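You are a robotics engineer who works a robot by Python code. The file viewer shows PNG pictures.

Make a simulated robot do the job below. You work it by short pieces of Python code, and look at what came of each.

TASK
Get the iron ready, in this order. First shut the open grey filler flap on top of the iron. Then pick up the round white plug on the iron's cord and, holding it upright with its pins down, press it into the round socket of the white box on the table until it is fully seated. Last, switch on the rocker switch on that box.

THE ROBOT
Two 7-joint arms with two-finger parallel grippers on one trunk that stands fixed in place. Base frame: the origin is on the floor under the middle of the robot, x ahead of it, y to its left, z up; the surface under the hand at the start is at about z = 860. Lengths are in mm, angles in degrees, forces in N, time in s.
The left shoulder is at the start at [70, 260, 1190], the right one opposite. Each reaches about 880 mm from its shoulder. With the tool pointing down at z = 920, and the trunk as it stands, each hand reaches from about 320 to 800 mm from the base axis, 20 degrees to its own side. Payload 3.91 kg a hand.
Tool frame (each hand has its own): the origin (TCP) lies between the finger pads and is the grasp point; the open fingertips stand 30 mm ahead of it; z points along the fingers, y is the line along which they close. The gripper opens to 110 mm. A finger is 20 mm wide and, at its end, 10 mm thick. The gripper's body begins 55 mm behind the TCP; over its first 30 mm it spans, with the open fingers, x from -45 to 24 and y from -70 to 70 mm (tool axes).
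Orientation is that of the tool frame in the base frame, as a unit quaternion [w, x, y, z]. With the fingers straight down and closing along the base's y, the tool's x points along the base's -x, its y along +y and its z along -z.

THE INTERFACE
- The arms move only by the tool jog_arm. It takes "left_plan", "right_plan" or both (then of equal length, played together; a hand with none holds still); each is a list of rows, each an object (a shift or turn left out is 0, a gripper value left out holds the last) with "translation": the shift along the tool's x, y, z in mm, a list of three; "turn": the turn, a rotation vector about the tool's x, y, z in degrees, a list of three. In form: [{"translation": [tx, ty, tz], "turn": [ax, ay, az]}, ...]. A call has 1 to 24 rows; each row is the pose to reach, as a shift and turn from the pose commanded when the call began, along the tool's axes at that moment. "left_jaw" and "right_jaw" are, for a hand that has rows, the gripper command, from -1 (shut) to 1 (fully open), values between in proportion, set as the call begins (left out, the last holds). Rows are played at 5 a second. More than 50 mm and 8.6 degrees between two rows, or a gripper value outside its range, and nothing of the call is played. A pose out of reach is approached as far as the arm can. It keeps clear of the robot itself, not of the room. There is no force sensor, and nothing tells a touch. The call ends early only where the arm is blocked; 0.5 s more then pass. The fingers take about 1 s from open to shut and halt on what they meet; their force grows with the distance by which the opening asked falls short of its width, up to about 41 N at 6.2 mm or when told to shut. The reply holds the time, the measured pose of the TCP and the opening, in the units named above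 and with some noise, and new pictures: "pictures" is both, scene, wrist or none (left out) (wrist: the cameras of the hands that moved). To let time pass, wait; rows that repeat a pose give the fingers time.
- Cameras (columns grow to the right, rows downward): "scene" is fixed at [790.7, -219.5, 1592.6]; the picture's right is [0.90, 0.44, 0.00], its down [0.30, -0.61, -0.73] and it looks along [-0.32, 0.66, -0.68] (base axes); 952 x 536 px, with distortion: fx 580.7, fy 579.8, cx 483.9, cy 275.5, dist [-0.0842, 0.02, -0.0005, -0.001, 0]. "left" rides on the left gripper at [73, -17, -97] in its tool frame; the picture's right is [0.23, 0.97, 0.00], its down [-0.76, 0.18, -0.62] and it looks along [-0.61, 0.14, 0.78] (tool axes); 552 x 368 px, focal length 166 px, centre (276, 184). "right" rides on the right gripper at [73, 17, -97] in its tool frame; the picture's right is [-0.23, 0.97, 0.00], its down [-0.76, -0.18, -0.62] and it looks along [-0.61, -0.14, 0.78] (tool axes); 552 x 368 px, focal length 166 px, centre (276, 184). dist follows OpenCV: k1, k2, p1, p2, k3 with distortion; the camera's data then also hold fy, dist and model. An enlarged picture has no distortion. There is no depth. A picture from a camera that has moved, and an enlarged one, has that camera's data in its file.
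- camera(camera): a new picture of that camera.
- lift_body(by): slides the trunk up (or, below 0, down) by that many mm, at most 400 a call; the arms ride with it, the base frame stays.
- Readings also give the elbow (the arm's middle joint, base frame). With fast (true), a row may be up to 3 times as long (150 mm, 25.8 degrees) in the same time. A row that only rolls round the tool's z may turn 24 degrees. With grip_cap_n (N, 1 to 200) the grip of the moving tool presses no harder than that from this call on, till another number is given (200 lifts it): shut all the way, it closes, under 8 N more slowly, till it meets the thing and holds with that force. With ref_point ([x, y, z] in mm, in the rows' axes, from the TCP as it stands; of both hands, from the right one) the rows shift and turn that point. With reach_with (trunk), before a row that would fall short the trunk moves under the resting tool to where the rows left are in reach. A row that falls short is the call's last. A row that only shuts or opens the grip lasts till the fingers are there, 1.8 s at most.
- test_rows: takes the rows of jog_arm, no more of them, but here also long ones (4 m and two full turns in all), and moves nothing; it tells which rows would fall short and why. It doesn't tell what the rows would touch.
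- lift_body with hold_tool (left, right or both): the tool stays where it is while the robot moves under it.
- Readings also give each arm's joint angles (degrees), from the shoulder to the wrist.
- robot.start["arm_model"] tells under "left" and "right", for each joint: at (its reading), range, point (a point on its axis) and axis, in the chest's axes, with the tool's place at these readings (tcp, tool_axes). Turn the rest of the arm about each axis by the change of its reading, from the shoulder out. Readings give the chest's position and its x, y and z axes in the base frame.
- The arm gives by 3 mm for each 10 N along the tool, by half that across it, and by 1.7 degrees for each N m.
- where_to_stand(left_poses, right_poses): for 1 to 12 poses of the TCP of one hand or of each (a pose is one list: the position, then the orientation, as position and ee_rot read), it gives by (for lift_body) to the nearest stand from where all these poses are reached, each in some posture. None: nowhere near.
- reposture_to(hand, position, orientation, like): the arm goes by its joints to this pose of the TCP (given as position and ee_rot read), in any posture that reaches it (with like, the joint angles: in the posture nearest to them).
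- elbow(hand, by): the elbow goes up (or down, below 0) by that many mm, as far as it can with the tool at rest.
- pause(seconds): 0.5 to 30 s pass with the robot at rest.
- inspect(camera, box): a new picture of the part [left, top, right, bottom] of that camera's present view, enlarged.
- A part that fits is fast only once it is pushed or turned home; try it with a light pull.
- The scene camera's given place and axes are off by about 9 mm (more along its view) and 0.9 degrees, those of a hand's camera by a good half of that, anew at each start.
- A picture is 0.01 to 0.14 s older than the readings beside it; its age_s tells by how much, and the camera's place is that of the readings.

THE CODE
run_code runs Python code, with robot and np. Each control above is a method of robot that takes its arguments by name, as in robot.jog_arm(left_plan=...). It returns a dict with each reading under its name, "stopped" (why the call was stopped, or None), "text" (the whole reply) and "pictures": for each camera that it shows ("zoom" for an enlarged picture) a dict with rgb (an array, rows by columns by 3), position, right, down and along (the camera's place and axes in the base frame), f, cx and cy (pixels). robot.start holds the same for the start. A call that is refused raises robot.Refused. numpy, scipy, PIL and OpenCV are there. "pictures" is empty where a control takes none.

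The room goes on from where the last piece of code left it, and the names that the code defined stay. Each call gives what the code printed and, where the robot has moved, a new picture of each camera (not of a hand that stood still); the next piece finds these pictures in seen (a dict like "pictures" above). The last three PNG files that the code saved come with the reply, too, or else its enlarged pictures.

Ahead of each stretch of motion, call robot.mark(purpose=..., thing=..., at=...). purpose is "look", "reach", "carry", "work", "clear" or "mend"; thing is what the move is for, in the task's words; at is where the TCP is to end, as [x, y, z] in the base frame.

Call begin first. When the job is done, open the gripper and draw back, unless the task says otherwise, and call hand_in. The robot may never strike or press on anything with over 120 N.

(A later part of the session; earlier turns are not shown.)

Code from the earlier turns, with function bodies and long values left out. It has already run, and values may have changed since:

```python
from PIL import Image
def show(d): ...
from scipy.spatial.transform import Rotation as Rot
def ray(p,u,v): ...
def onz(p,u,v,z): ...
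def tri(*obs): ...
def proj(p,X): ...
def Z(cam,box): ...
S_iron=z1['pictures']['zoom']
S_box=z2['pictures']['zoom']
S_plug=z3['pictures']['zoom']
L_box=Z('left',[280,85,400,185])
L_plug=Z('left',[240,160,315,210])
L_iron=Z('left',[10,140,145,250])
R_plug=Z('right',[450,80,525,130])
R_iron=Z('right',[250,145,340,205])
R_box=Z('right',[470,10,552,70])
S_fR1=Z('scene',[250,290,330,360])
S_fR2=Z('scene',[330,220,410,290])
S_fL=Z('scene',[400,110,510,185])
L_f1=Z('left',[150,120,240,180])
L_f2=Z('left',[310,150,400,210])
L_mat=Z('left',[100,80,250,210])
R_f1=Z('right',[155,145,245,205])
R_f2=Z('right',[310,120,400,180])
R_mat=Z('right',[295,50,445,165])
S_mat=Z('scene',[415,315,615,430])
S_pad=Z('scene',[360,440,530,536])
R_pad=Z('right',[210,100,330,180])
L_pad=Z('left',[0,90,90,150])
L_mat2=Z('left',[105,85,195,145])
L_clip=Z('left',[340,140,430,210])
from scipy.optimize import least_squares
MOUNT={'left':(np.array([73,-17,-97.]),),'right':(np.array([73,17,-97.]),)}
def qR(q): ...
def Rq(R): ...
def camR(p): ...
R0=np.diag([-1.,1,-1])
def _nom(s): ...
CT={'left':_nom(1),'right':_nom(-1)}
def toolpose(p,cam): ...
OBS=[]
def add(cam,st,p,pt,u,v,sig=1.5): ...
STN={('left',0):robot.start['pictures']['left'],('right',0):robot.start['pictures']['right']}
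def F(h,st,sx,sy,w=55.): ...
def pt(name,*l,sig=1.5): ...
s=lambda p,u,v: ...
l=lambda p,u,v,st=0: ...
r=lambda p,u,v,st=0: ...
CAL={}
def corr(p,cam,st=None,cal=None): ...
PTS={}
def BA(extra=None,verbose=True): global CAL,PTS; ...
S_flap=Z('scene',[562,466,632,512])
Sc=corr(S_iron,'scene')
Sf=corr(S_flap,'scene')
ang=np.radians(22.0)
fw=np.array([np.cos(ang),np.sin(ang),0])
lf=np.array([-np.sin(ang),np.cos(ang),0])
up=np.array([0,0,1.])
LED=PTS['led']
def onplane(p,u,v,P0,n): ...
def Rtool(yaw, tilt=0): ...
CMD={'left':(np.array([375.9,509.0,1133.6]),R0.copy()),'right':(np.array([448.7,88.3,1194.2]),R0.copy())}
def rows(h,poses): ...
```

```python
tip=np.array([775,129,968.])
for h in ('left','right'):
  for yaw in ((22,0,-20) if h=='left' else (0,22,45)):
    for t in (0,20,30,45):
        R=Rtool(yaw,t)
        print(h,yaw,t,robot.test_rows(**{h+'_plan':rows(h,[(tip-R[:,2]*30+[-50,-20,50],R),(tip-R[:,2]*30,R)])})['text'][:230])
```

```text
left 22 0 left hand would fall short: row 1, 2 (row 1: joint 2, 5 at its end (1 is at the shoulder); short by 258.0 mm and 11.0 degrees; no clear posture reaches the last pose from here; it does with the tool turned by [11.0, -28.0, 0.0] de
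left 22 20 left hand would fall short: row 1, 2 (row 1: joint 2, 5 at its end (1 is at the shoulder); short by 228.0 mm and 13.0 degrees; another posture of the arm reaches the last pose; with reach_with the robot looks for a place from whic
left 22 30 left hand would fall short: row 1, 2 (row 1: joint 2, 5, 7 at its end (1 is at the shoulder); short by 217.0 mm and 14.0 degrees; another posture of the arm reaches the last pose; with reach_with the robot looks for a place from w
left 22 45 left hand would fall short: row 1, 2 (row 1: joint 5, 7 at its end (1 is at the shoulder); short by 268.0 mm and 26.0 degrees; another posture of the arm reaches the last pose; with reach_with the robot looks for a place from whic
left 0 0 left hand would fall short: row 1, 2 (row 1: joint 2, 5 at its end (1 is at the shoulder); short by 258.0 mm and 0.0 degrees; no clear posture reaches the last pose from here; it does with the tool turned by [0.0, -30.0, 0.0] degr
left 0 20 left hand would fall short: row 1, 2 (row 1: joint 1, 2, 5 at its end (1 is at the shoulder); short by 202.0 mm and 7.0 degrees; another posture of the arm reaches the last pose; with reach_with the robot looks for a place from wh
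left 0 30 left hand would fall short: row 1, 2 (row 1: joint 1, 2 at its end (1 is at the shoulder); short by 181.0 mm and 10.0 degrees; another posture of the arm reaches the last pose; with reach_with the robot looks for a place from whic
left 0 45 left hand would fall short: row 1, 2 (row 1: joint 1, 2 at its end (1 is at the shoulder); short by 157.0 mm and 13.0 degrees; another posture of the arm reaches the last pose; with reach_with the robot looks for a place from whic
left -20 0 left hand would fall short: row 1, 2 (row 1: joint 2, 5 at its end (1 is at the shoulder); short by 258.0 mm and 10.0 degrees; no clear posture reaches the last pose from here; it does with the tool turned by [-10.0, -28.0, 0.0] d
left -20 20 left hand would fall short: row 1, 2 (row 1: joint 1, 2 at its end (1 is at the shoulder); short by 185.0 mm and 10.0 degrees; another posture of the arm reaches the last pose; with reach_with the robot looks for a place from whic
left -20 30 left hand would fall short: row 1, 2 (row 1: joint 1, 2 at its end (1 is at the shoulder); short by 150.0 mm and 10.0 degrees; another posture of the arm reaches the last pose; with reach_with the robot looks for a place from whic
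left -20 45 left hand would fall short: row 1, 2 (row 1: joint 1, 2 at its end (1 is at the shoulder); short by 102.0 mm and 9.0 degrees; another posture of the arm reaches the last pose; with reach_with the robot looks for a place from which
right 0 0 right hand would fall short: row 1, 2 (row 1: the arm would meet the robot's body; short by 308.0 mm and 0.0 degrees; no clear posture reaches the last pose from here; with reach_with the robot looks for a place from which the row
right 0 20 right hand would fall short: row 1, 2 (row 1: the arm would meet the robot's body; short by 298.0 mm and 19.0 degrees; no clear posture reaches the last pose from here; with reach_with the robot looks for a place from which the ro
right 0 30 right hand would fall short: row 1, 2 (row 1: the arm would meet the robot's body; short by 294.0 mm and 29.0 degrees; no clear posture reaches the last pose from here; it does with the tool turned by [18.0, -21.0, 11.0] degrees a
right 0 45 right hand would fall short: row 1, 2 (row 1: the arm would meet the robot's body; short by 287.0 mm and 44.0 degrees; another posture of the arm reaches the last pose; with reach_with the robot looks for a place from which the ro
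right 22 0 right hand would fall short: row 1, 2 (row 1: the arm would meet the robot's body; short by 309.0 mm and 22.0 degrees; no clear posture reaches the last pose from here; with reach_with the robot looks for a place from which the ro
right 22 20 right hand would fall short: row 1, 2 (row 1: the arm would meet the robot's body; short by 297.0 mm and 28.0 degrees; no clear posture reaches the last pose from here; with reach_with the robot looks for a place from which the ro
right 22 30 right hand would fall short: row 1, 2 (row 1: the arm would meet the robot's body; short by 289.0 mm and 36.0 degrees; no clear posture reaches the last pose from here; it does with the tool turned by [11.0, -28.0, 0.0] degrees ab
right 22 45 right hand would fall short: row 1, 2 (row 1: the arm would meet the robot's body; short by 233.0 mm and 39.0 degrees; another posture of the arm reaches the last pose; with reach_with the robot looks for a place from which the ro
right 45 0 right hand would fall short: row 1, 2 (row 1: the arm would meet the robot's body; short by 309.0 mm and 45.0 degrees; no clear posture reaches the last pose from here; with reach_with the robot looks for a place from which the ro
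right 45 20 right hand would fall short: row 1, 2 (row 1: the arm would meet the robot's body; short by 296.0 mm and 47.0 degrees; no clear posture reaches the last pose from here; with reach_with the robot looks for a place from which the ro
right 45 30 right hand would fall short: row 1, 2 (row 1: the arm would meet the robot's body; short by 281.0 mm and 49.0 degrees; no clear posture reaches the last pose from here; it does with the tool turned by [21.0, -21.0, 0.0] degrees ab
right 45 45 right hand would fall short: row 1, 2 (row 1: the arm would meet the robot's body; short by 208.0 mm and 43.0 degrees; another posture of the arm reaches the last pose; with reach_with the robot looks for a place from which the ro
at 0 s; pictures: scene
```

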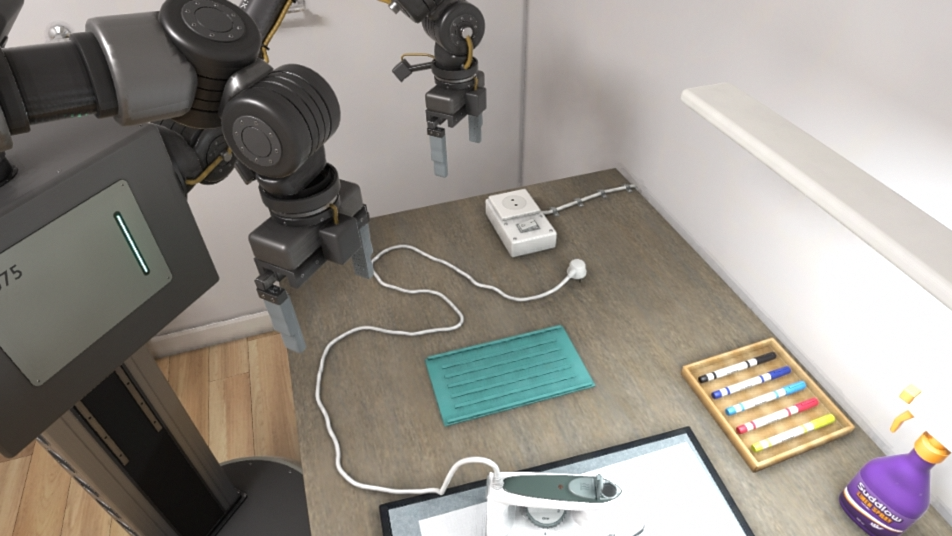

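```python
AM=robot.start['arm_model'];CH=np.array([0.3,0.3,1190.0])
def FK(h,q,chain=False):
    m=AM[h];R=np.eye(3);t=np.zeros(3);pts=[];axs=[]
    for i in range(7):
        a=np.array(m['axis'][i]);a=a/np.linalg.norm(a);p=np.array(m['point'][i])
        pts.append(R@p+t+CH);axs.append(R@a)
        Ri=Rot.from_rotvec(a*np.radians(q[i]-m['at'][i])).as_matrix()
        t=R@(p-Ri@p)+t;R=R@Ri
    P=R@np.array(m['tcp'])+t+CH;RR=R@np.array(m['tool_axes']).T
    return (P,RR,np.array(pts),np.array(axs)) if chain else (P,RR)
def IK(h,P,R,q0,wq=0.0,qref=None):
    lo,hi=np.array(AM[h]['range']).T
    qref=np.array(q0 if qref is None else qref,float)
    def f(q):
        p,r=FK(h,q);return np.concatenate([p-P,Rot.from_matrix(r@R.T).as_rotvec(degrees=True)*3,wq*(q-qref)])
    S=least_squares(f,np.clip(q0,lo+1e-3,hi-1e-3),bounds=(lo,hi),max_nfev=60)
    return S.x,np.linalg.norm(f(S.x)[:6])
def margin(h,q):
    lo,hi=np.array(AM[h]['range']).T;return np.minimum(q-lo,hi-q)
rng=np.random.default_rng(0)
def sols(h,P,R,n=25):
    lo,hi=np.array(AM[h]['range']).T;out=[]
    for i in range(n):
        q,e=IK(h,P,R,lo+(hi-lo)*rng.random(7))
        if e<1: out.append(q)
    out.sort(key=lambda q:-margin(h,q).min());return out
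def ps(h,P,R,n=25,k=6):
    for q in sols(h,P,R,n)[:k]:
        _,_,pts,_=FK(h,q,True);print('  ',q.round(0),'m',margin(h,q).min().round(0),'elbow',pts[3].round(0))
for h,yaw,t in (('right',22,45),('right',22,55),('left',22,30),('left',0,30)):
    R=Rtool(yaw,t);print(h,yaw,t);ps(h,tip-R[:,2]*30,R)
print('plug');ps('left',np.array([583,566,912.]),Rtool(80,0))
print('plug');ps('left',np.array([583,566,912.]),Rtool(-10,0))
print('sock');ps('left',np.array([402,685,940.]),Rtool(45,0))
```

```text
right 22 45
   [ 78. -15. -57.  37. -44. -44.  81.] m 8.0 elbow [ 426. -140. 1132.]
   [ 81. -15. -64.  36. -46. -39.  87.] m 8.0 elbow [ 427. -138. 1145.]
   [ 82. -15. -68.  35. -47. -36.  91.] m 8.0 elbow [ 427. -137. 1153.]
   [ 76. -15. -53.  38. -43. -47.  76.] m 8.0 elbow [ 424. -141. 1123.]
   [ 84. -15. -74.  34. -48. -32.  96.] m 8.0 elbow [ 427. -134. 1162.]
   [ 74. -15. -48.  39. -40. -51.  70.] m 8.0 elbow [ 421. -140. 1110.]
right 22 55
   [ 78.  -7. -76.  53. -36. -41.  95.] m 16.0 elbow [ 435. -182. 1121.]
   [ 78.  -7. -75.  53. -36. -41.  94.] m 16.0 elbow [ 435. -183. 1120.]
   [ 80.  -7. -80.  52. -36. -38. 100.] m 16.0 elbow [ 437. -182. 1133.]
   [ 76.  -7. -71.  53. -34. -44.  89.] m 16.0 elbow [ 432. -182. 1107.]
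   [ 83.  -8. -87.  52. -37. -35. 107.] m 15.0 elbow [ 439. -179. 1149.]
   [ 74.  -8. -67.  53. -33. -46.  84.] m 15.0 elbow [ 430. -182. 1096.]
left 22 30
   [ 72.  -4. -21.  43. -63. -89. 100.] m 19.0 elbow [ 438.  223. 1103.]
   [ 64.  -5. -19.  57. -29. -97.  66.] m 18.0 elbow [ 420.  217. 1050.]
   [ 62.  -5. -24.  60.  -7. -97.  49.] m 18.0 elbow [ 415.  214. 1039.]
   [ 62.  -5. -25.  60.  -3. -97.  45.] m 18.0 elbow [ 415.  213. 1038.]
   [ 62.  -5. -25.  60.  -2. -97.  44.] m 18.0 elbow [ 415.  213. 1038.]
   [ 62.  -5. -26.  60.   1. -97.  42.] m 18.0 elbow [ 415.  212. 1038.]
left 0 30
   [  99.    7. -104.   53.  -64.   -7.  137.] m 20.0 elbow [ 446.  276. 1240.]
   [ 62.  -5.  -5.  59. -49. -92.  56.] m 18.0 elbow [ 417.  223. 1040.]
   [ 58.  -6.  -9.  65. -20. -94.  31.] m 17.0 elbow [ 405.  213. 1017.]
   [ 95.   8. -94.  51. -69. -14. 131.] m 15.0 elbow [ 448.  279. 1223.]
   [ 58.  -8. -19.  64.  28. -94.  -8.] m 15.0 elbow [ 403.  197. 1019.]
   [ 59.  -8. -19.  63.  34. -94. -13.] m 15.0 elbow [ 404.  194. 1023.]
plug
   [ 99.  16. 118.  53.  70.  25. -81.] m 14.0 elbow [ 425.  389. 1231.]
   [ 98.  16. 115.  52.  73.  22. -79.] m 11.0 elbow [ 426.  389. 1225.]
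   [ 109.   20.  142.   65.   39.   39. -105.] m 5.0 elbow [ 408.  406. 1283.]
   [ -65.  146.    4.   67.  -24.   42. -147.] m 1.0 elbow [ 366.  472. 1297.]
   [ 92.  15. 101.  45.  83.  10. -70.] m 1.0 elbow [ 427.  390. 1200.]
   [  93.   46. -104.   45.  -83.   10.  169.] m 1.0 elbow [ 354.  512. 1199.]
plug
   [ 103.   45. -132.   55.  -68.   26.   92.] m 15.0 elbow [ 352.  510. 1236.]
   [-64. 146.   1.  68. -21.  42. 125.] m 1.0 elbow [ 368.  469. 1299.]
   [  93.   46. -104.   45.  -83.   10.   79.] m 1.0 elbow [ 354.  512. 1199.]
   [111.  21. 147.  66.  32.  41. 161.] m 0.0 elbow [ 404.  412. 1290.]
   [-64. 147.   1.  68. -20.  42. 126.] m 0.0 elbow [ 369.  468. 1300.]
   [  93.   46. -103.   44.  -84.    9.   78.] m 0.0 elbow [ 354.  512. 1198.]
sock
   [-36. 117.   1.  82. -54.  26. 145.] m 27.0 elbow [ 196.  598. 1309.]
   [-36. 117.  -0.  83. -53.  26. 146.] m 26.0 elbow [ 197.  597. 1311.]
   [-36. 118.  -2.  83. -51.  27. 146.] m 26.0 elbow [ 199.  595. 1315.]
   [-41. 110.  18.  79. -68.  19. 138.] m 16.0 elbow [ 182.  613. 1274.]
   [ 106.   26.  107.   79.   69.   19. -151.] m 15.0 elbow [ 386.  454. 1272.]
   [-46. 107.  28.  78. -74.  16. 135.] m 10.0 elbow [ 179.  618. 1258.]
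at 0 s; pictures: none, as the robot has not moved
```

```python
from scipy.optimize import minimize
def best(h,P,R,q0):
    lo,hi=np.array(AM[h]['range']).T
    def eq(x):
        p,r=FK(h,x[:7]);return np.concatenate([(p-P)/10,Rot.from_matrix(r@R.T).as_rotvec(degrees=True)/3])
    q,e=IK(h,P,R,np.array(q0,float))
    S=minimize(lambda x:-x[7],np.append(q,0),method='SLSQP',constraints=[dict(type='eq',fun=eq),dict(type='ineq',fun=lambda x:np.concatenate([x[:7]-lo-x[7],hi-x[:7]-x[7]]))],options=dict(maxiter=80))
    return S.x[:7].round(0),round(S.x[7],1),round(float(np.linalg.norm(eq(S.x))),2)
for dz in (100,50,0,-50,-100,-150,-200):
    d=np.array([0,0,dz])
    print(dz,'plug A',*best('left',np.array([583,566,912.])-d,Rtool(-100),[-60,140,0,67,-24,42,35]),'| B',*best('left',np.array([583,566,912.])-d,Rtool(80),[99,16,118,53,70,25,-81]))
    print(dz,'sock A',*best('left',np.array([402,685,940.])-d,Rtool(-135),[-36,117,1,82,-54,26,-35]),'| B',*best('left',np.array([402,685,940.])-d,Rtool(45),[106,26,107,79,69,19,-151]))
    R=Rtool(22,45)@Rot.from_euler('z',180,degrees=True).as_matrix()
    print(dz,'flap',*best('right',tip-R[:,2]*30-d,R,[84,-15,-74,34,-48,-32,-84]))
Sp=corr(S_pad,'scene')
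for u,v in [(760,190),(735,135),(640,107),(540,140)]:
    X=onplane(Sp,u,v,LED,lf);print('cord',X.round(0),round((X-LED)@fw))
```

```text
100 plug A [-79. 149.  -2.  61.  -4.  39.  46.] -12.7 0.0 | B [ 88.  19. 126.  45.  63.  23. -80.] 21.4 0.0
100 sock A [-56. 121.  -4.  80. -28.  25. -23.] 10.1 0.0 | B [  95.   29.  118.   74.   62.   13. -150.] 22.0 0.0
100 flap [  69.  -16.  -59.   31.  -29.  -40. -112.] 6.8 0.0
50 plug A [-71. 148.  -4.  65.  -8.  40.  44.] -5.0 0.0 | B [ 95.  17. 125.  52.  62.  26. -85.] 21.7 0.0
50 sock A [-45. 120.  -5.  83. -38.  26. -28.] 21.0 0.0 | B [ 102.   28.  113.   77.   64.   16. -152.] 20.0 0.0
50 flap [  74.  -15.  -61.   35.  -38.  -42. -103.] 8.3 0.0
0 plug A [-65. 146.   4.  67. -24.  42.  33.] 1.5 0.0 | B [102.  16. 125.  57.  62.  30. -87.] 21.8 0.0
0 sock A [-36. 117.  -0.  83. -53.  26. -34.] 29.8 0.0 | B [ 108.   27.  109.   80.   65.   21. -153.] 18.7 0.0
0 flap [ 79. -14. -60.  36. -45. -42. -97.] 8.5 0.0
-50 plug A [-61. 142.  16.  65. -45.  42.  19.] 5.1 0.0 | B [108.  16. 125.  59.  62.  35. -89.] 21.7 0.0
-50 sock A [-29. 120.  -3.  83. -57.  30. -36.] 26.8 0.0 | B [ 115.   26.  107.   81.   66.   26. -154.] 18.2 0.0
-50 flap [ 84. -15. -58.  35. -51. -42. -94.] 7.7 0.0
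-100 plug A [-59. 140.  27.  60. -63.  41.   7.] 6.5 0.0 | B [114.  16. 126.  60.  63.  41. -89.] 21.1 0.0
-100 sock A [-24. 124.  -5.  81. -61.  35. -38.] 23.1 0.0 | B [ 122.   25.  105.   80.   66.   33. -154.] 18.4 0.0
-100 flap [ 88. -17. -50.  31. -54. -46. -97.] 6.1 0.0
-150 plug A [-59. 142.  35.  50. -79.  40.  -6.] 5.2 0.0 | B [120.  17. 127.  58.  64.  48. -87.] 19.9 0.0
-150 sock A [-22. 128.  -6.  79. -65.  41. -42.] 19.0 0.0 | B [ 129.   24.  105.   79.   65.   41. -153.] 19.4 0.0
-150 flap [  92.  -19.  -38.   27.  -53.  -53. -106.] 3.9 0.0
-200 plug A [-56. 147.  25.  43. -82.  51. -12.] -0.4 0.0 | B [124.  20. 130.  53.  67.  56. -82.] 17.1 0.0
-200 sock A [-21. 133.  -7.  74. -70.  47. -47.] 14.4 0.0 | B [ 136.   24.  106.   75.   63.   49. -151.] 21.1 0.0
-200 flap [  96.  -21.  -25.   23.  -48.  -61. -118.] 1.6 0.0
cord [648.  78. 988.] -74
cord [ 643.   76. 1010.] -79
cord [ 625.   68. 1019.] -99
cord [ 605.   60. 1003.] -121
at 0 s; pictures: none, as the robot has not moved
```

```python
Spl=corr(S_plug,'scene');Lpl=corr(L_plug,'left',0);Rpl=corr(R_plug,'right',0)
for z in (859,861,863):
    print(z,'scene pin',onz(Spl,476,374,z).round(1),'left pin',onz(Lpl,296,142,z).round(1),'right dark',onz(Rpl,215,152,z).round(1), 'scene dark',onz(Spl,393,342,z).round(1))
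for z in (878,882):
    print(z,'flange S',[onz(Spl,u,v,z).round(1) for u,v in [(357,280),(532,285),(455,348)]])
for z in (900,):
    print(z,'top S',[onz(Spl,u,v,z).round(1) for u,v in [(395,205),(523,225),(450,170)]])
    print(z,'top L',[onz(Lpl,u,v,z).round(1) for u,v in [(247,230),(322,232),(285,207),(285,257)]])
P1=np.array([583,566,912.])
print(robot.test_rows(left_plan=rows('left',[(P1+[0,0,70],Rtool(-100)),(P1,Rtool(-100)),(P1+[0,0,70],Rtool(-100)),(np.array([402,685,980.]),Rtool(-135)),(np.array([402,685,935.]),Rtool(-135))]))['text'])
a=Z('scene',[556,252,598,288]);b=Z('left',[262,172,298,202]);c=Z('right',[468,92,508,122])
S_plug2,L_plug2,R_plug2=a,b,c
def enh(p,name,g=0.6):
    im=p['rgb'].astype(float)/255;Image.fromarray((255*im**g).astype('uint8')).save(name)
enh(a,'a.png',2.5);enh(b,'b.png',2.0);enh(c,'c.png',1.5)
```

```text
859 scene pin [591.7 565.4 859. ] left pin [573.3 568.3 859. ] right dark [573.4 567.6 859. ] scene dark [572.6 567.4 859. ]
861 scene pin [592.3 563.3 861. ] left pin [571.8 567.8 861. ] right dark [572.5 565.5 861. ] scene dark [573.1 565.3 861. ]
863 scene pin [592.8 561.2 863. ] left pin [570.4 567.4 863. ] right dark [571.6 563.4 863. ] scene dark [573.7 563.1 863. ]
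878 flange S [array([564.8, 562.1, 878. ]), array([598.3, 576.2, 878. ]), array([590.3, 550.8, 878. ])]
882 flange S [array([566. , 557.8, 882. ]), array([599.4, 571.7, 882. ]), array([591.4, 546.6, 882. ])]
900 top S [array([570.7, 563.4, 900. ]), array([596.5, 568.6, 900. ]), array([577.2, 578.7, 900. ])]
900 top L [array([585.3, 552.5, 900. ]), array([580. , 578.5, 900. ]), array([571.8, 563. , 900. ]), array([594.7, 568.7, 900. ])]
every row is in reach
at 0 s; pictures: scene, a.png, b.png, c.png
```

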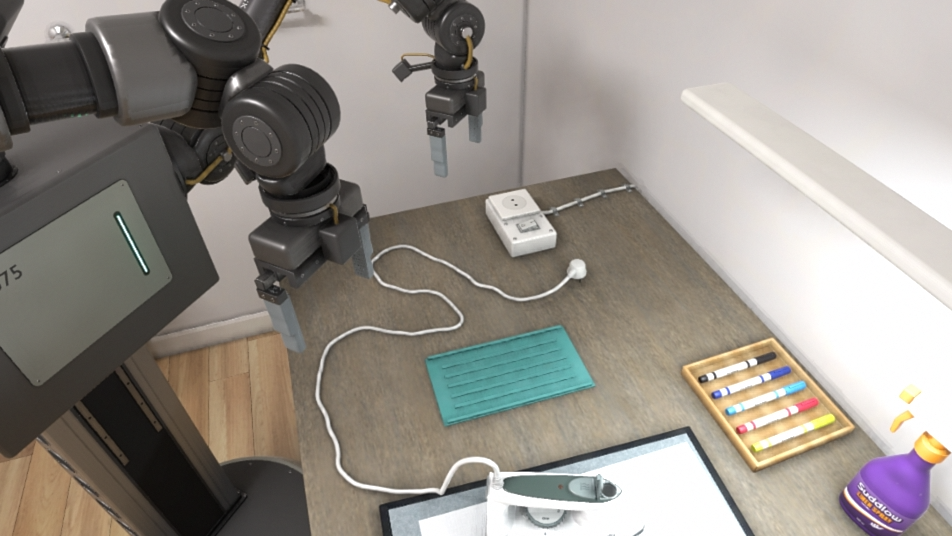

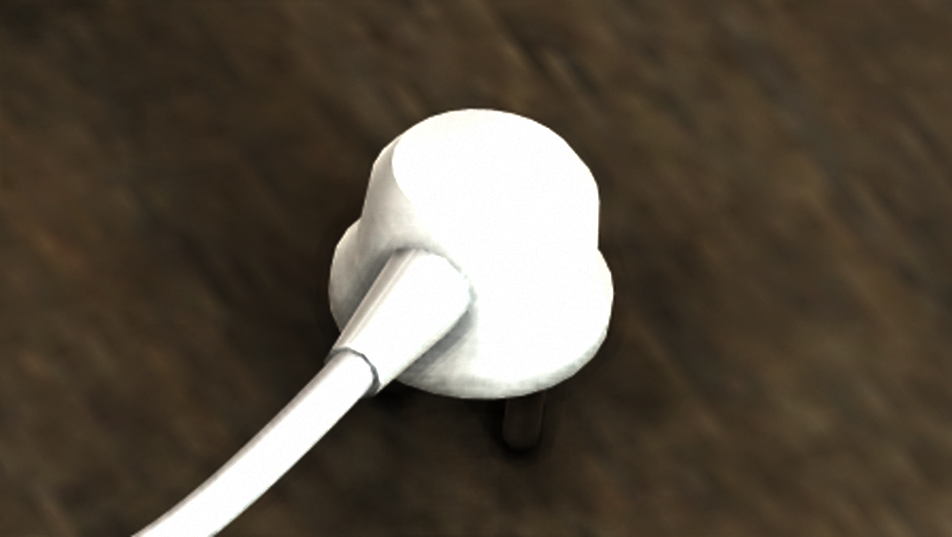

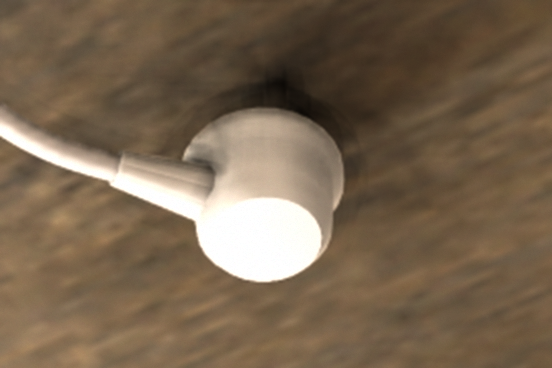

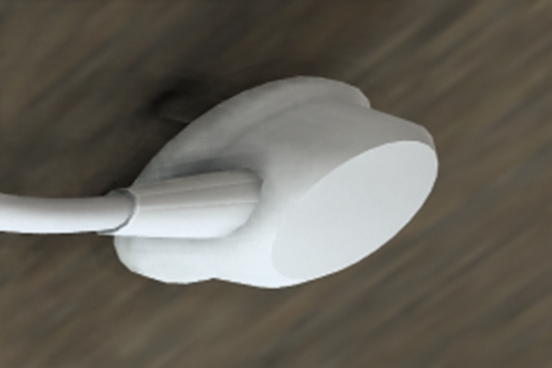

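```python
RZ180=Rot.from_euler('z',180,degrees=True).as_matrix()
HINGE=LED+fw*43.6;HINGE[2]=966
RF=Rtool(22,45)@RZ180
def tcp_edge(al,h,R=None,lat=0):
    # TCP such that the lowest edge of the shut fingertips is at (along, height) from the hinge
    R=RF if R is None else R
    return HINGE+fw*al+up*h+lf*lat-R@np.array([-10,0,30.])
print(RF.round(2),tcp_edge(-20,17),tcp_edge(20,0))
qa=np.array(AM['right']['at'])
for al,h in ((-45,90),(-25,17),(20,0),(20,40)):
    print(al,h,tcp_edge(al,h).round(0),best('right',tcp_edge(al,h),RF,[79,-14,-60,36,-45,-42,-97]))
for q0 in ([79,-14,-60,36,-45,-42,-97],[100,-14,-90,45,-55,-15,-70]):
    qb,e=IK('right',tcp_edge(-45,90),RF,np.array(q0,float),wq=0.01);print(qb.round(0),e)
    path=[]
    for s_ in np.linspace(0,1,13):
        p,R,pts,_=FK('right',qa+(qb-qa)*s_,True);path.append((p,R));print(p.round(0),R[:,2].round(2),R[:,0].round(2),'elbow',pts[3].round(0))
    path[-1]=(tcp_edge(-45,90),RF)
    print(robot.test_rows(right_plan=rows('right',path[1:]+[(tcp_edge(-25,17),RF),(tcp_edge(22,0),RF)]))['text'])
```

```text
[[ 0.66  0.37  0.66]
 [ 0.26 -0.93  0.26]
 [ 0.71  0.   -0.71]] [ 725.4349809   108.99432378 1011.28427125] [762.52233508 123.97858752 994.28427125]
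-45 90 [ 702.  100. 1084.] (array([ 79., -11., -42.,  57., -72., -61., -81.]), np.float64(11.6), 0.0)
-25 17 [ 721.  107. 1011.] (array([ 87.,  -8., -79.,  54., -57., -34., -66.]), np.float64(15.1), 0.0)
20 0 [763. 124. 994.] (array([  78.,  -16.,  -54.,   33.,  -41.,  -45., -106.]), np.float64(6.6), 0.0)
20 40 [ 763.  124. 1034.] (array([  82.,  -17.,  -50.,   32.,  -46.,  -47., -104.]), np.float64(6.1), 0.0)
[ 84.  -9. -51.  57. -72. -53. -74.] 0.002734038291912261
[ 448.   89. 1194.] [ 0. -0. -1.] [-1. -0.  0.] elbow [ 301. -136. 1465.]
[ 463.  118. 1184.] [ 0.06  0.1  -0.99] [-0.99  0.12 -0.05] elbow [ 322. -138. 1447.]
[ 478.  145. 1178.] [ 0.11  0.21 -0.97] [-0.96  0.26 -0.06] elbow [ 341. -140. 1427.]
[ 493.  169. 1176.] [ 0.17  0.31 -0.94] [-0.91  0.42 -0.03] elbow [ 359. -142. 1406.]
[ 511.  188. 1176.] [ 0.22  0.4  -0.89] [-0.82  0.57  0.05] elbow [ 376. -144. 1383.]
[ 532.  202. 1178.] [ 0.28  0.47 -0.84] [-0.7   0.7   0.15] elbow [ 391. -147. 1359.]
[ 555.  208. 1178.] [ 0.35  0.51 -0.78] [-0.54  0.79  0.28] elbow [ 404. -150. 1334.]
[ 580.  207. 1177.] [ 0.41  0.54 -0.74] [-0.35  0.84  0.42] elbow [ 415. -154. 1309.]
[ 607.  199. 1171.] [ 0.48  0.53 -0.7 ] [-0.13  0.83  0.54] elbow [ 424. -157. 1282.]
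[ 635.  183. 1159.] [ 0.54  0.5  -0.67] [0.1  0.76 0.64] elbow [ 431. -161. 1254.]
[ 661.  161. 1141.] [ 0.6   0.44 -0.67] [0.31 0.64 0.7 ] elbow [ 436. -165. 1226.]
[ 684.  133. 1116.] [ 0.64  0.36 -0.68] [0.51 0.47 0.72] elbow [ 439. -170. 1197.]
[ 702.  100. 1084.] [ 0.66  0.26 -0.71] [0.66 0.26 0.71] elbow [ 439. -174. 1168.]
every row is in reach
[ 99.  -6. -86.  61. -64. -25. -51.] 0.001986261425850426
[ 448.   89. 1194.] [ 0. -0. -1.] [-1. -0.  0.] elbow [ 301. -136. 1465.]
[ 468.  103. 1185.] [ 0.05  0.07 -1.  ] [-0.98  0.17 -0.04] elbow [ 317. -140. 1452.]
[ 489.  116. 1177.] [ 0.11  0.14 -0.98] [-0.93  0.36 -0.05] elbow [ 333. -144. 1438.]
[ 509.  128. 1170.] [ 0.16  0.2  -0.97] [-0.85  0.53 -0.03] elbow [ 349. -148. 1422.]
[ 531.  137. 1164.] [ 0.22  0.26 -0.94] [-0.72  0.69  0.02] elbow [ 363. -152. 1406.]
[ 552.  144. 1158.] [ 0.27  0.3  -0.91] [-0.57  0.82  0.1 ] elbow [ 376. -156. 1389.]
[ 574.  148. 1151.] [ 0.33  0.34 -0.88] [-0.39  0.9   0.2 ] elbow [ 388. -161. 1372.]
[ 597.  149. 1144.] [ 0.39  0.37 -0.85] [-0.19  0.93  0.32] elbow [ 400. -165. 1353.]
[ 619.  147. 1136.] [ 0.45  0.38 -0.81] [0.02 0.9  0.43] elbow [ 410. -169. 1334.]
[ 642.  140. 1126.] [ 0.5   0.37 -0.78] [0.22 0.82 0.53] elbow [ 419. -174. 1314.]
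[ 663.  130. 1114.] [ 0.56  0.35 -0.75] [0.41 0.67 0.62] elbow [ 426. -178. 1293.]
[ 684.  117. 1100.] [ 0.61  0.31 -0.73] [0.55 0.49 0.68] elbow [ 433. -183. 1272.]
[ 702.  100. 1084.] [ 0.66  0.26 -0.71] [0.66 0.26 0.71] elbow [ 438. -188. 1251.]
every row is in reach
at 0 s; pictures: scene
```

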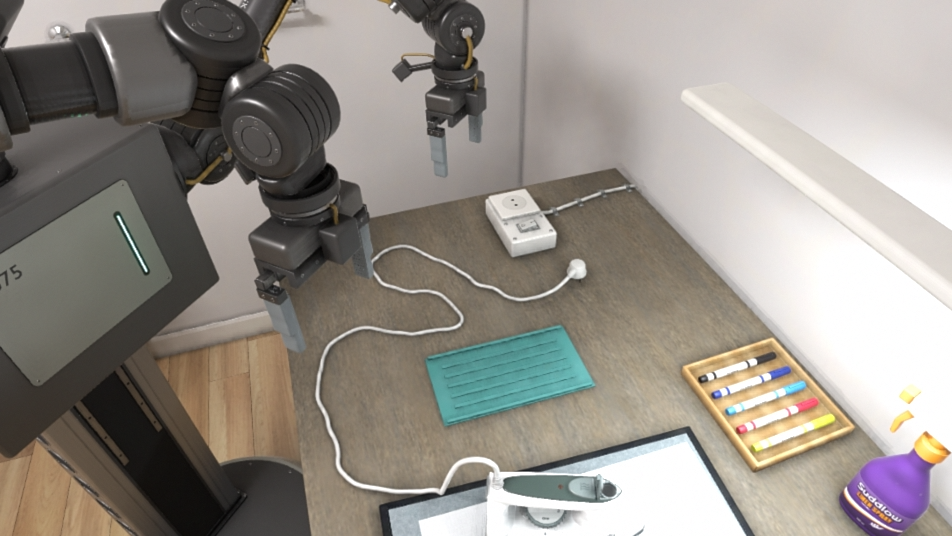

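```python
from scipy.spatial.transform import Slerp
from scipy.interpolate import PchipInterpolator
def resample(path,vmax=40,wmax=8.0,n=None,ease=2):
    P=np.array([p for p,R in path],float);RR=Rot.from_matrix([R for p,R in path])
    dl=np.maximum(np.linalg.norm(np.diff(P,axis=0),axis=1)/vmax,np.degrees((RR[:-1].inv()*RR[1:]).magnitude())/wmax)+1e-6
    s_=np.concatenate([[0],np.cumsum(dl)])
    def prof(n):
        v=np.ones(n)
        for i in range(min(ease,n//2)): v[i]=v[-1-i]=(i+1)/(ease+1)
        return v
    if n is None:
        n=1
        while prof(n).sum()<s_[-1]: n+=1
    v=prof(n);t=np.minimum(np.cumsum(v)/v.sum()*s_[-1],s_[-1])
    pi=PchipInterpolator(s_,P);sl=Slerp(s_,RR)
    return [(pi(a),sl(a).as_matrix()) for a in t]
LAST={}
def play(pictures='none',**kw):
    args={}
    for h in ('left','right'):
        if h in kw: args[h+'_plan']=rows(h,kw[h])
    args.update({k:v for k,v in kw.items() if k not in ('left','right')})
    o=robot.jog_arm(pictures=pictures,**args);LAST.clear();LAST.update(o)
    print('t',o['t'],'stopped',o['stopped'],'chest',o.get('chest position'))
    for h in ('left','right'):
        if h in kw:
            CMD[h]=(np.array(kw[h][-1][0],float),kw[h][-1][1])
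            e=Rot.from_matrix(qR(o[h+'_ee_rot'])@CMD[h][1].T).as_rotvec(degrees=True)
            print(h,o[h+'_position'],'err',(np.array(o[h+'_position'])-CMD[h][0]).round(1),e.round(2),'grip',o[h+'_grip_width'],o[h+'_joint angles'])
    return o
path[0]=CMD['right']
pl=resample(path,wmax=8.3,ease=1);print(len(pl))
robot.mark(purpose='reach',thing='grey filler flap',at=[float(a) for a in pl[-1][0]])
o=play(right=pl,right_jaw=-1);print(o['text'])
```

```text
21
t 4.7 stopped None chest [0.1, 1.2, 1190.4]
right [701.1, 99.5, 1083.7] err [-1.2 -0.1 -0.6] [ 0.06 -0.02 -0.14] grip 0.0 [103.3, -6.5, -95.2, 62.5, -59.3, -18.4, -44.5]
t: 4.7
left_position: [376.4, 509.7, 1133.3]
left_ee_rot: [0.0, -0.001, 1.0, 0.0]
left_grip_width: 110.1
left_joint angles: [-6.8, 131.7, 6.4, 114.4, -67.9, 35.9, 126.8]
left_elbow: [131.1, 543.3, 1437.4]
right_position: [701.1, 99.5, 1083.7]
right_ee_rot: [-0.073, 0.907, 0.175, 0.376]
right_grip_width: 0.0
right_joint angles: [103.3, -6.5, -95.2, 62.5, -59.3, -18.4, -44.5]
right_elbow: [432.9, -186.8, 1272.9]
right joints allow a turn about the tool's z of: [310.0, -160.0]
trunk travel left (down, up): [-700.0, 240.0]
chest position: [0.1, 1.2, 1190.4]
chest axes: [[1.0, 0.0, -0.0003], [0.0, 1.0, -0.0004], [0.0003, 0.0004, 1.0]]
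at 5 s; pictures: scene, right
```

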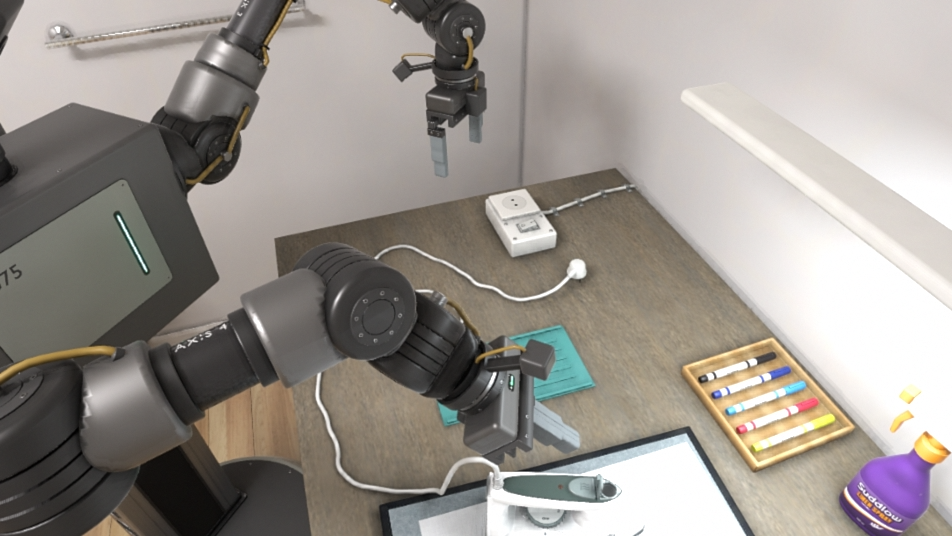

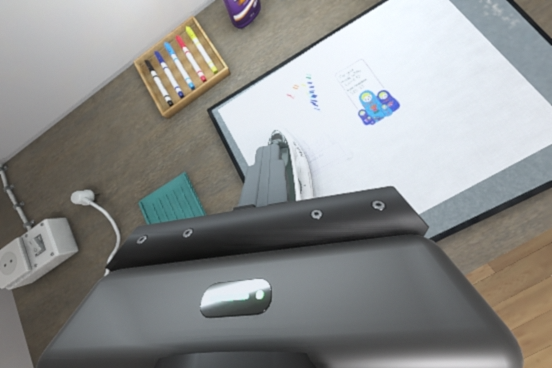

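```python
STN[('right',1)]=seen['right']
R1_flap=Z('right',[245,120,311,164]);S1_f=Z('scene',[525,400,625,460]);R1_box=Z('right',[0,180,120,300])
```

```text
at 5 s; pictures: 067_zoom.png, 068_zoom.png, 069_zoom.png
```

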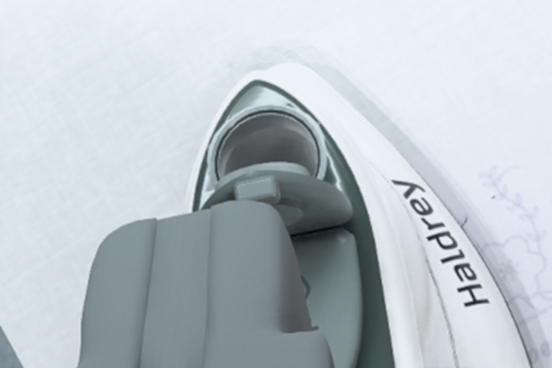

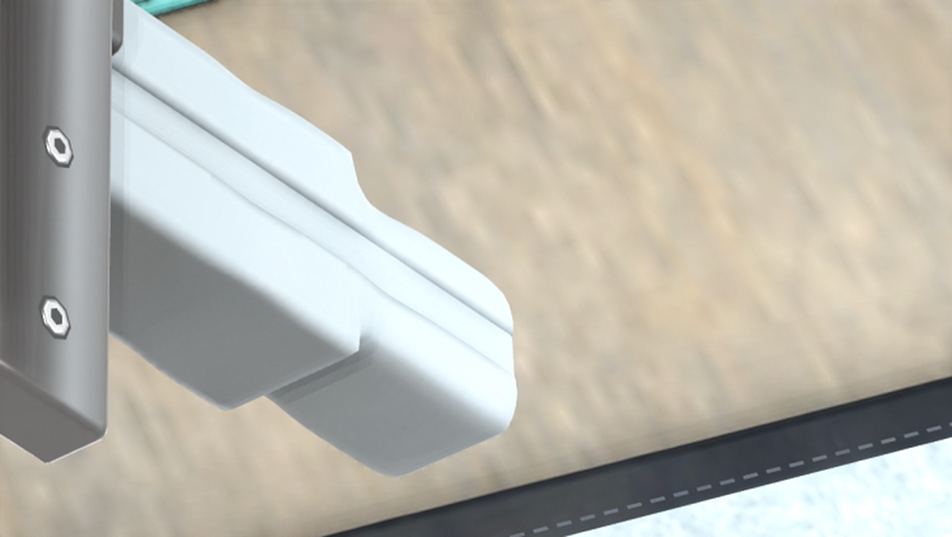

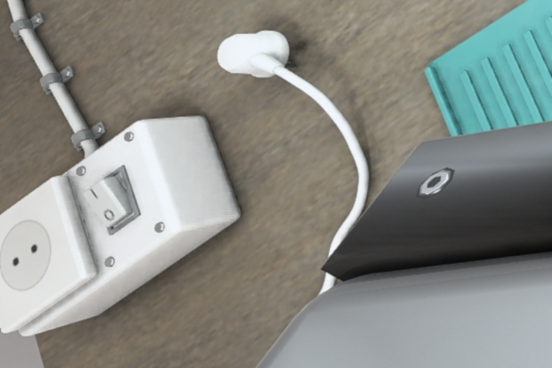

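```python
R1_pad=Z('right',[130,70,260,215]);S1_pad=Z('scene',[640,390,800,480]);R1_box2=Z('right',[0,215,90,290])
```

```text
at 5 s; pictures: 070_zoom.png, 071_zoom.png, 072_zoom.png
```

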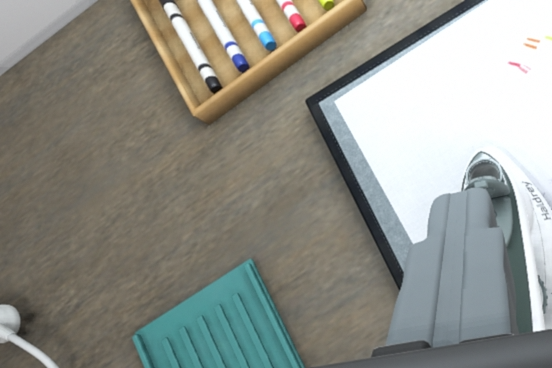

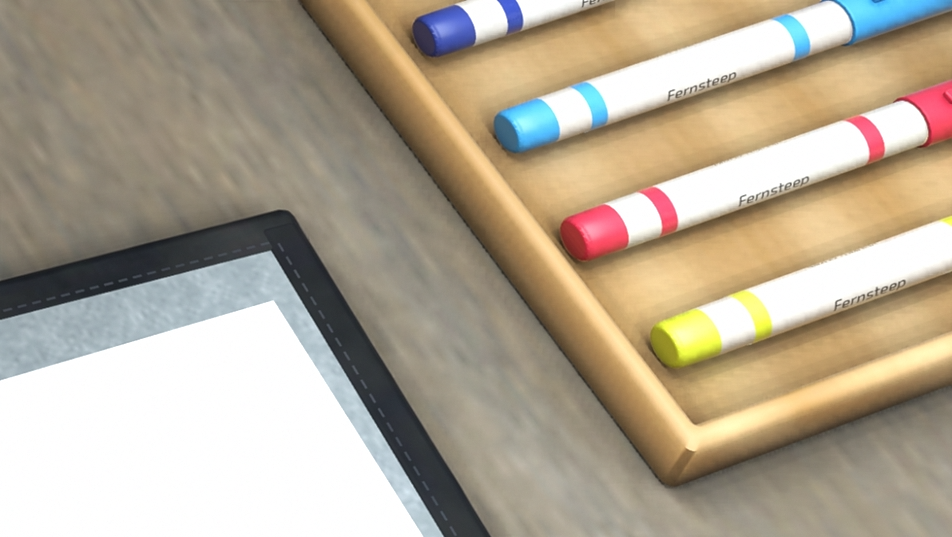

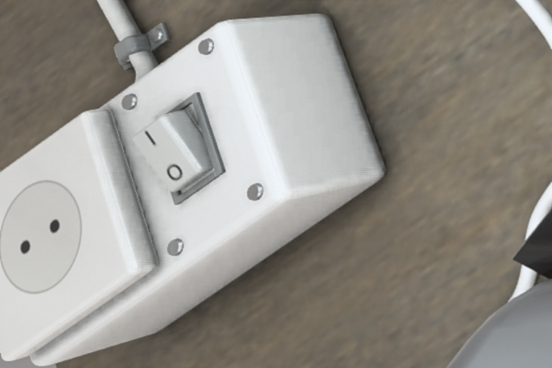

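```python
pt('hF',r(R1_box2,25,247,1),sig=1);pt('hN',r(R1_box2,54.5,226.5,1),sig=1)
pt('s1',r(R1_box2,175,247,1));pt('s2',r(R1_box2,129,102,1));pt('s3',r(R1_box2,206,47,1));pt('s4',r(R1_box2,255,192,1))
pt('O',r(R1_box2,174.5,172,1));pt('I',r(R1_box2,151,138,1));pt('c1',r(R1_box2,159,35,1),sig=2)
pt('pad2',s(S1_pad,271,251),r(R1_pad,318,103,1),sig=1);pt('cloth2',s(S1_pad,274,300),r(R1_pad,334,100,1),sig=1)
pt('mB',r(R1_pad,133,337,1),sig=2);pt('mC',s(S_mat,845,327),r(R1_pad,251,259,1),sig=2)
pt('tab',s(S_flap,488,130),r(R1_flap,257,187,1),sig=3);pt('itip',s(S_flap,758,293),r(R1_flap,254,80,1),sig=2.5)
pt('rimfront',s(S_flap,702,282),r(R1_flap,262,108,1),sig=5)
pt('hingeN',s(S_flap,490,381),r(R1_flap,352,214,1),sig=5);pt('btnN',s(S_flap,447,365),r(R1_flap,345,238,1),sig=5)
add('scene',0,S1_f,F('right',1,1,0,0.),514,353,3);add('right',1,R1_flap,F('right',1,1,0,0.),184,213,3)
BA()
for n in ('led','tab','itip','rimfront','hingeN','btnN'):
    X=PTS[n]-HINGE;print(n,round(X@fw,1),round(X@lf,1),round(X[2],1))
```

```text
cost 19.747516554055604 fg [-0.24  0.8   0.35]
scene [ -5.35  -2.71 -11.37   0.56  -0.48   0.55]
left [-1.95 -0.74  5.13 -0.3   0.35 -0.19]
right [ 4.62  5.   -3.09  0.04  0.5  -0.43]
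('left', 0) [ 0.19  0.02 -0.07  0.03 -0.02  0.01]
('right', 0) [-0.08 -0.39 -0.33 -0.02  0.07 -0.  ]
('right', 1) [-0.05  0.41  0.35 -0.05  0.05  0.  ]
I [461.6 638.1 908.1] [1.  1.4 1.4]
O [448.3 625.1 904.4] [1.  1.3 1.4]
bc [449.6 574.  862.2] [1.2 3.4 3.6]
btnN [757.9 107.9 968.5] [0.9 1.2 2.5]
c1 [476.4 747.4 859.5] [1.2 2.  1.8]
c2 [513.2 801.9 860.3] [1.3 2.3 2.2]
c3 [549.6 856.6 860.9] [1.3 2.6 2.2]
cloth [558.4  30.6 872.2] [0.7 0.7 1.5]
cloth2 [846.3 293.6 874.6] [1.2 2.3 3.2]
hF [396.  692.4 907.6] [1.  1.5 1.5]
hN [409.5 678.5 907.7] [1.  1.4 1.4]
hingeN [762.3 107.8 969.2] [0.9 1.2 2.5]
itip [784.5 131.  965.7] [0.9 1.  1.8]
led [717.1 104.9 966.5] [0.9 1.  1.7]
mA [424.  276.4 860.8] [0.8 0.8 1.4]
mB [602.6 442.1 861.4] [1.  1.4 1.9]
mC [693.5 345.8 859.8] [ 1.8 10.8 13.9]
mD [514.8 178.5 860.6] [0.8 0.8 1.5]
pad [515.3  26.4 871.9] [0.7 0.7 1.5]
pad2 [843.  310.  871.3] [1.2 2.5 3.3]
prel [577.6 533.8 891.6] [1.1 1.6 2. ]
ptop [583.6 566.9 900. ] [1.2 2.  2.2]
rimfront [778.8 128.  968.3] [1.  1.3 2.5]
s1 [412.6 621.7 898.7] [1.  1.3 1.5]
s2 [466.6 675.3 898.9] [1.  1.5 1.5]
s3 [501.8 640.3 898.6] [1.  1.4 1.5]
s4 [448.2 586.1 898.8] [0.9 1.2 1.4]
tab [755.3 118.9 996.3] [0.8 1.  1.8]
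  bad right 1 mB [ 2.2 -4.3]
led -43.4 -0.6 0.5
tab -2.8 -2.0 30.3
itip 28.8 -1.7 -0.3
rimfront 22.5 -2.3 2.3
hingeN -0.4 -15.0 3.2
btnN -4.5 -13.1 2.5
at 5 s; pictures: none, as the robot has not moved
```

```python
LAT=-1.8
W=lambda al,h:(tcp_edge(al,h,lat=LAT),RF)
appr=[W(-43,82),W(-39,64),W(-34,44),W(-28,29),W(-21,22)]
sweep=[W(-13,20),W(-5,20),W(3,20),W(10,19),W(15.5,15.5),W(19,11.5),W(20.5,8),W(21,5.5),W(21,4)]
print(robot.test_rows(right_plan=rows('right',appr+sweep))['text'])
robot.mark(purpose='work',thing='grey filler flap',at=[float(a) for a in sweep[-1][0]])
o=play(right=appr+sweep)
a=Z('scene',[562,466,642,516]);b=Z('right',[245,120,311,164])
```

```text
every row is in reach
t 7.8 stopped None chest [-0.2, 1.2, 1191.2]
right [762.9, 124.2, 999.8] err [-1.2  1.5  1.5] [ 0.02 -0.03 -0.04] grip 0.0 [93.1, -19.2, -103.5, 29.8, -45.7, -8.2, -60.6]
at 8 s; pictures: scene, right, 075_zoom.png, 076_zoom.png
```

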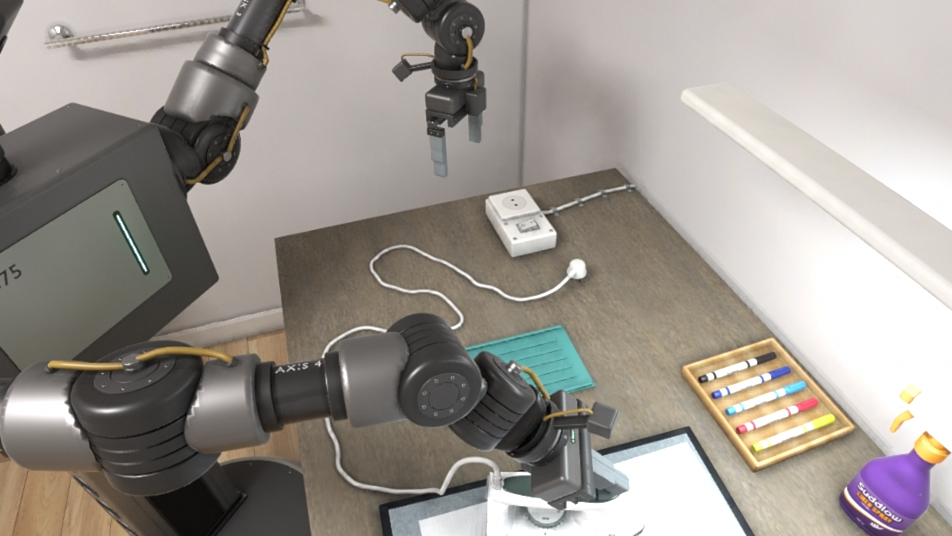

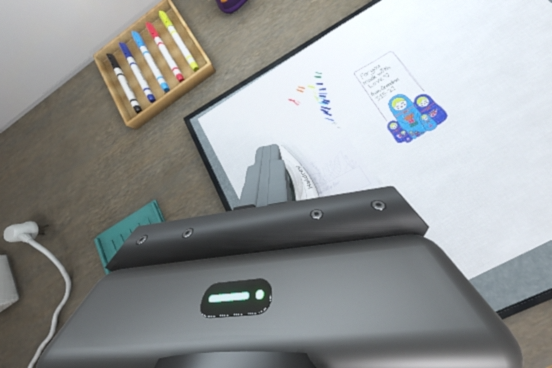

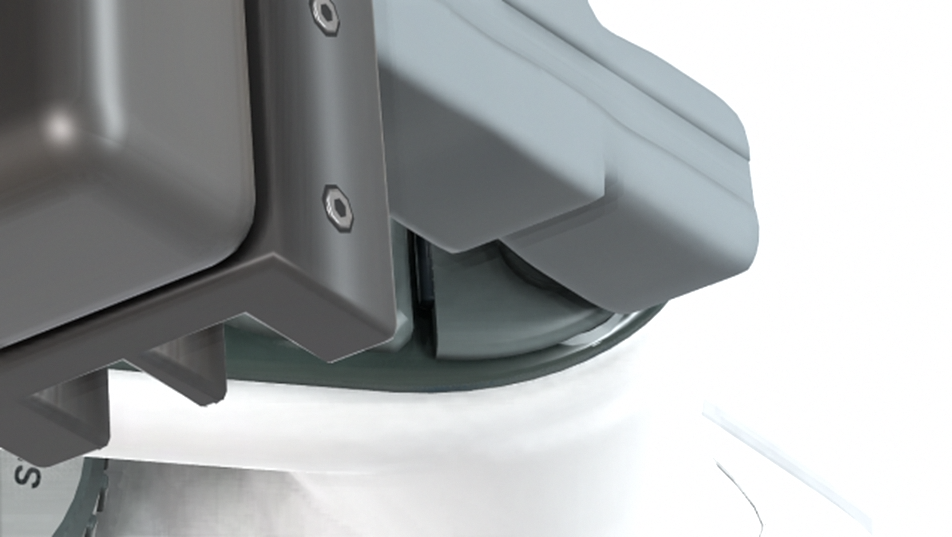

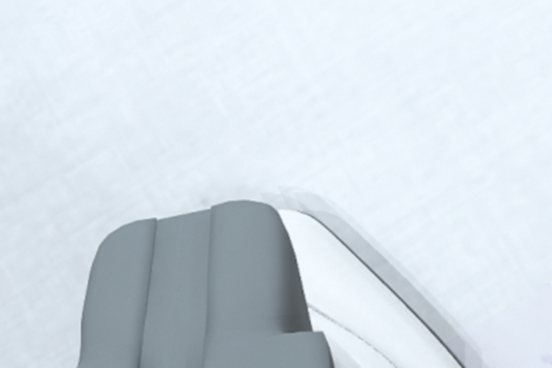

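```python
S2a=a
print(toolpose(seen['right'],'right')[0]-CMD['right'][0])
pr=[W(21,2),W(21,0)]
robot.mark(purpose='work',thing='grey filler flap',at=[float(a) for a in pr[-1][0]])
o=play(right=pr)
S2b=Z('scene',[562,466,642,516]);print(toolpose(robot.camera(camera='right')['pictures']['right'],'right')[0]-CMD['right'][0])
```

```text
[0.0551444  0.26154739 1.739719  ]
t 8.5 stopped None chest [-1.4, -0.1, 1190.9]
right [762.9, 123.8, 999.8] err [-1.2  1.1  5.5] [ 0.22 -0.51  0.01] grip 0.0 [93.0, -18.9, -103.6, 30.3, -45.2, -8.6, -60.5]
[-2.04031284 -1.28892438  4.5509751 ]
at 9 s; pictures: scene, 079_zoom.png
```

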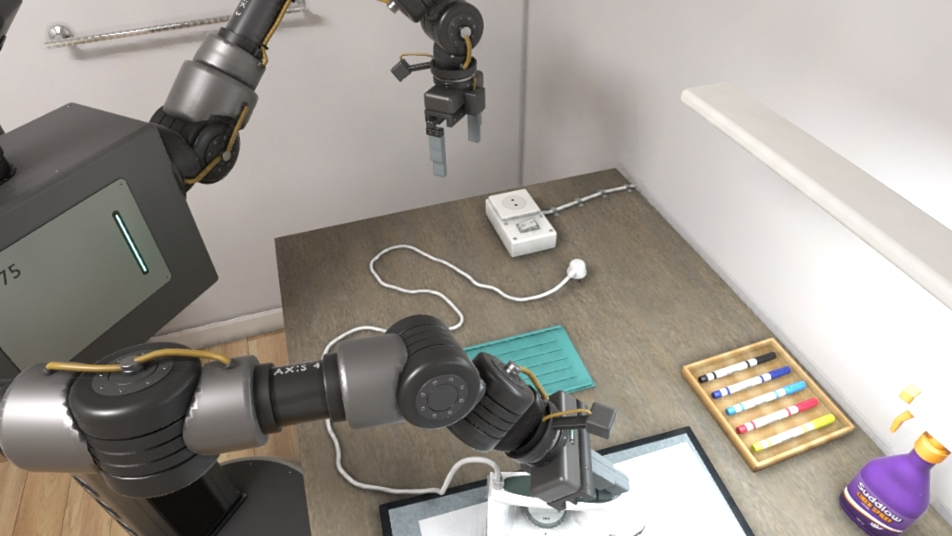

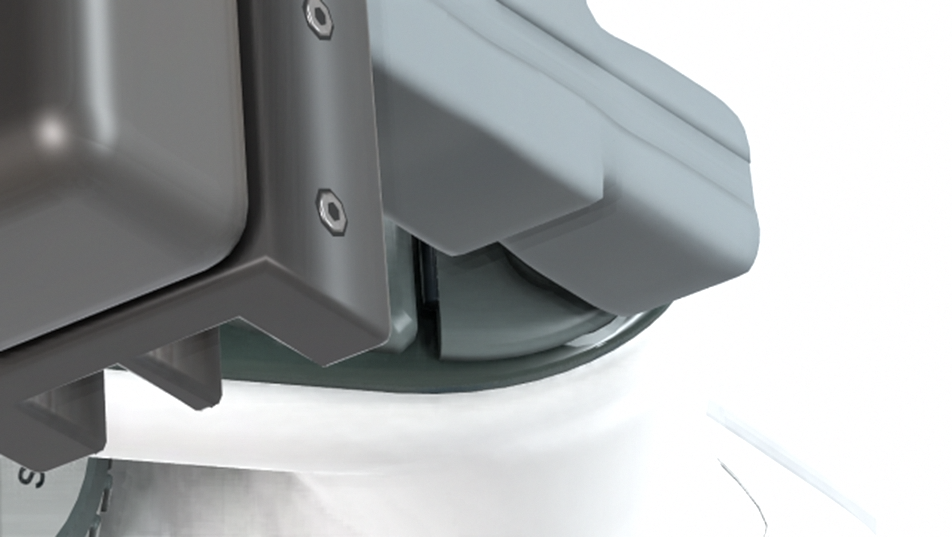

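```python
pl=[W(21,8),W(17,24),W(5,50),W(-15,80),W(-38,106),W(-56,123),W(-65,130)]
robot.mark(purpose='clear',thing='grey filler flap',at=[float(a) for a in pl[-1][0]])
o=play(right=pl)
S3=Z('scene',[562,466,632,512]);R3=Z('right',[245,110,311,154])
```

```text
t 10.3 stopped None chest [-0.0, 0.4, 1190.2]
right [683.1, 90.3, 1124.3] err [-1.3 -0.2  0. ] [ 0.17 -0.26  0.01] grip 0.0 [106.8, -4.4, -91.2, 67.5, -64.9, -18.4, -41.5]
at 10 s; pictures: scene, right, 083_zoom.png, 084_zoom.png
```

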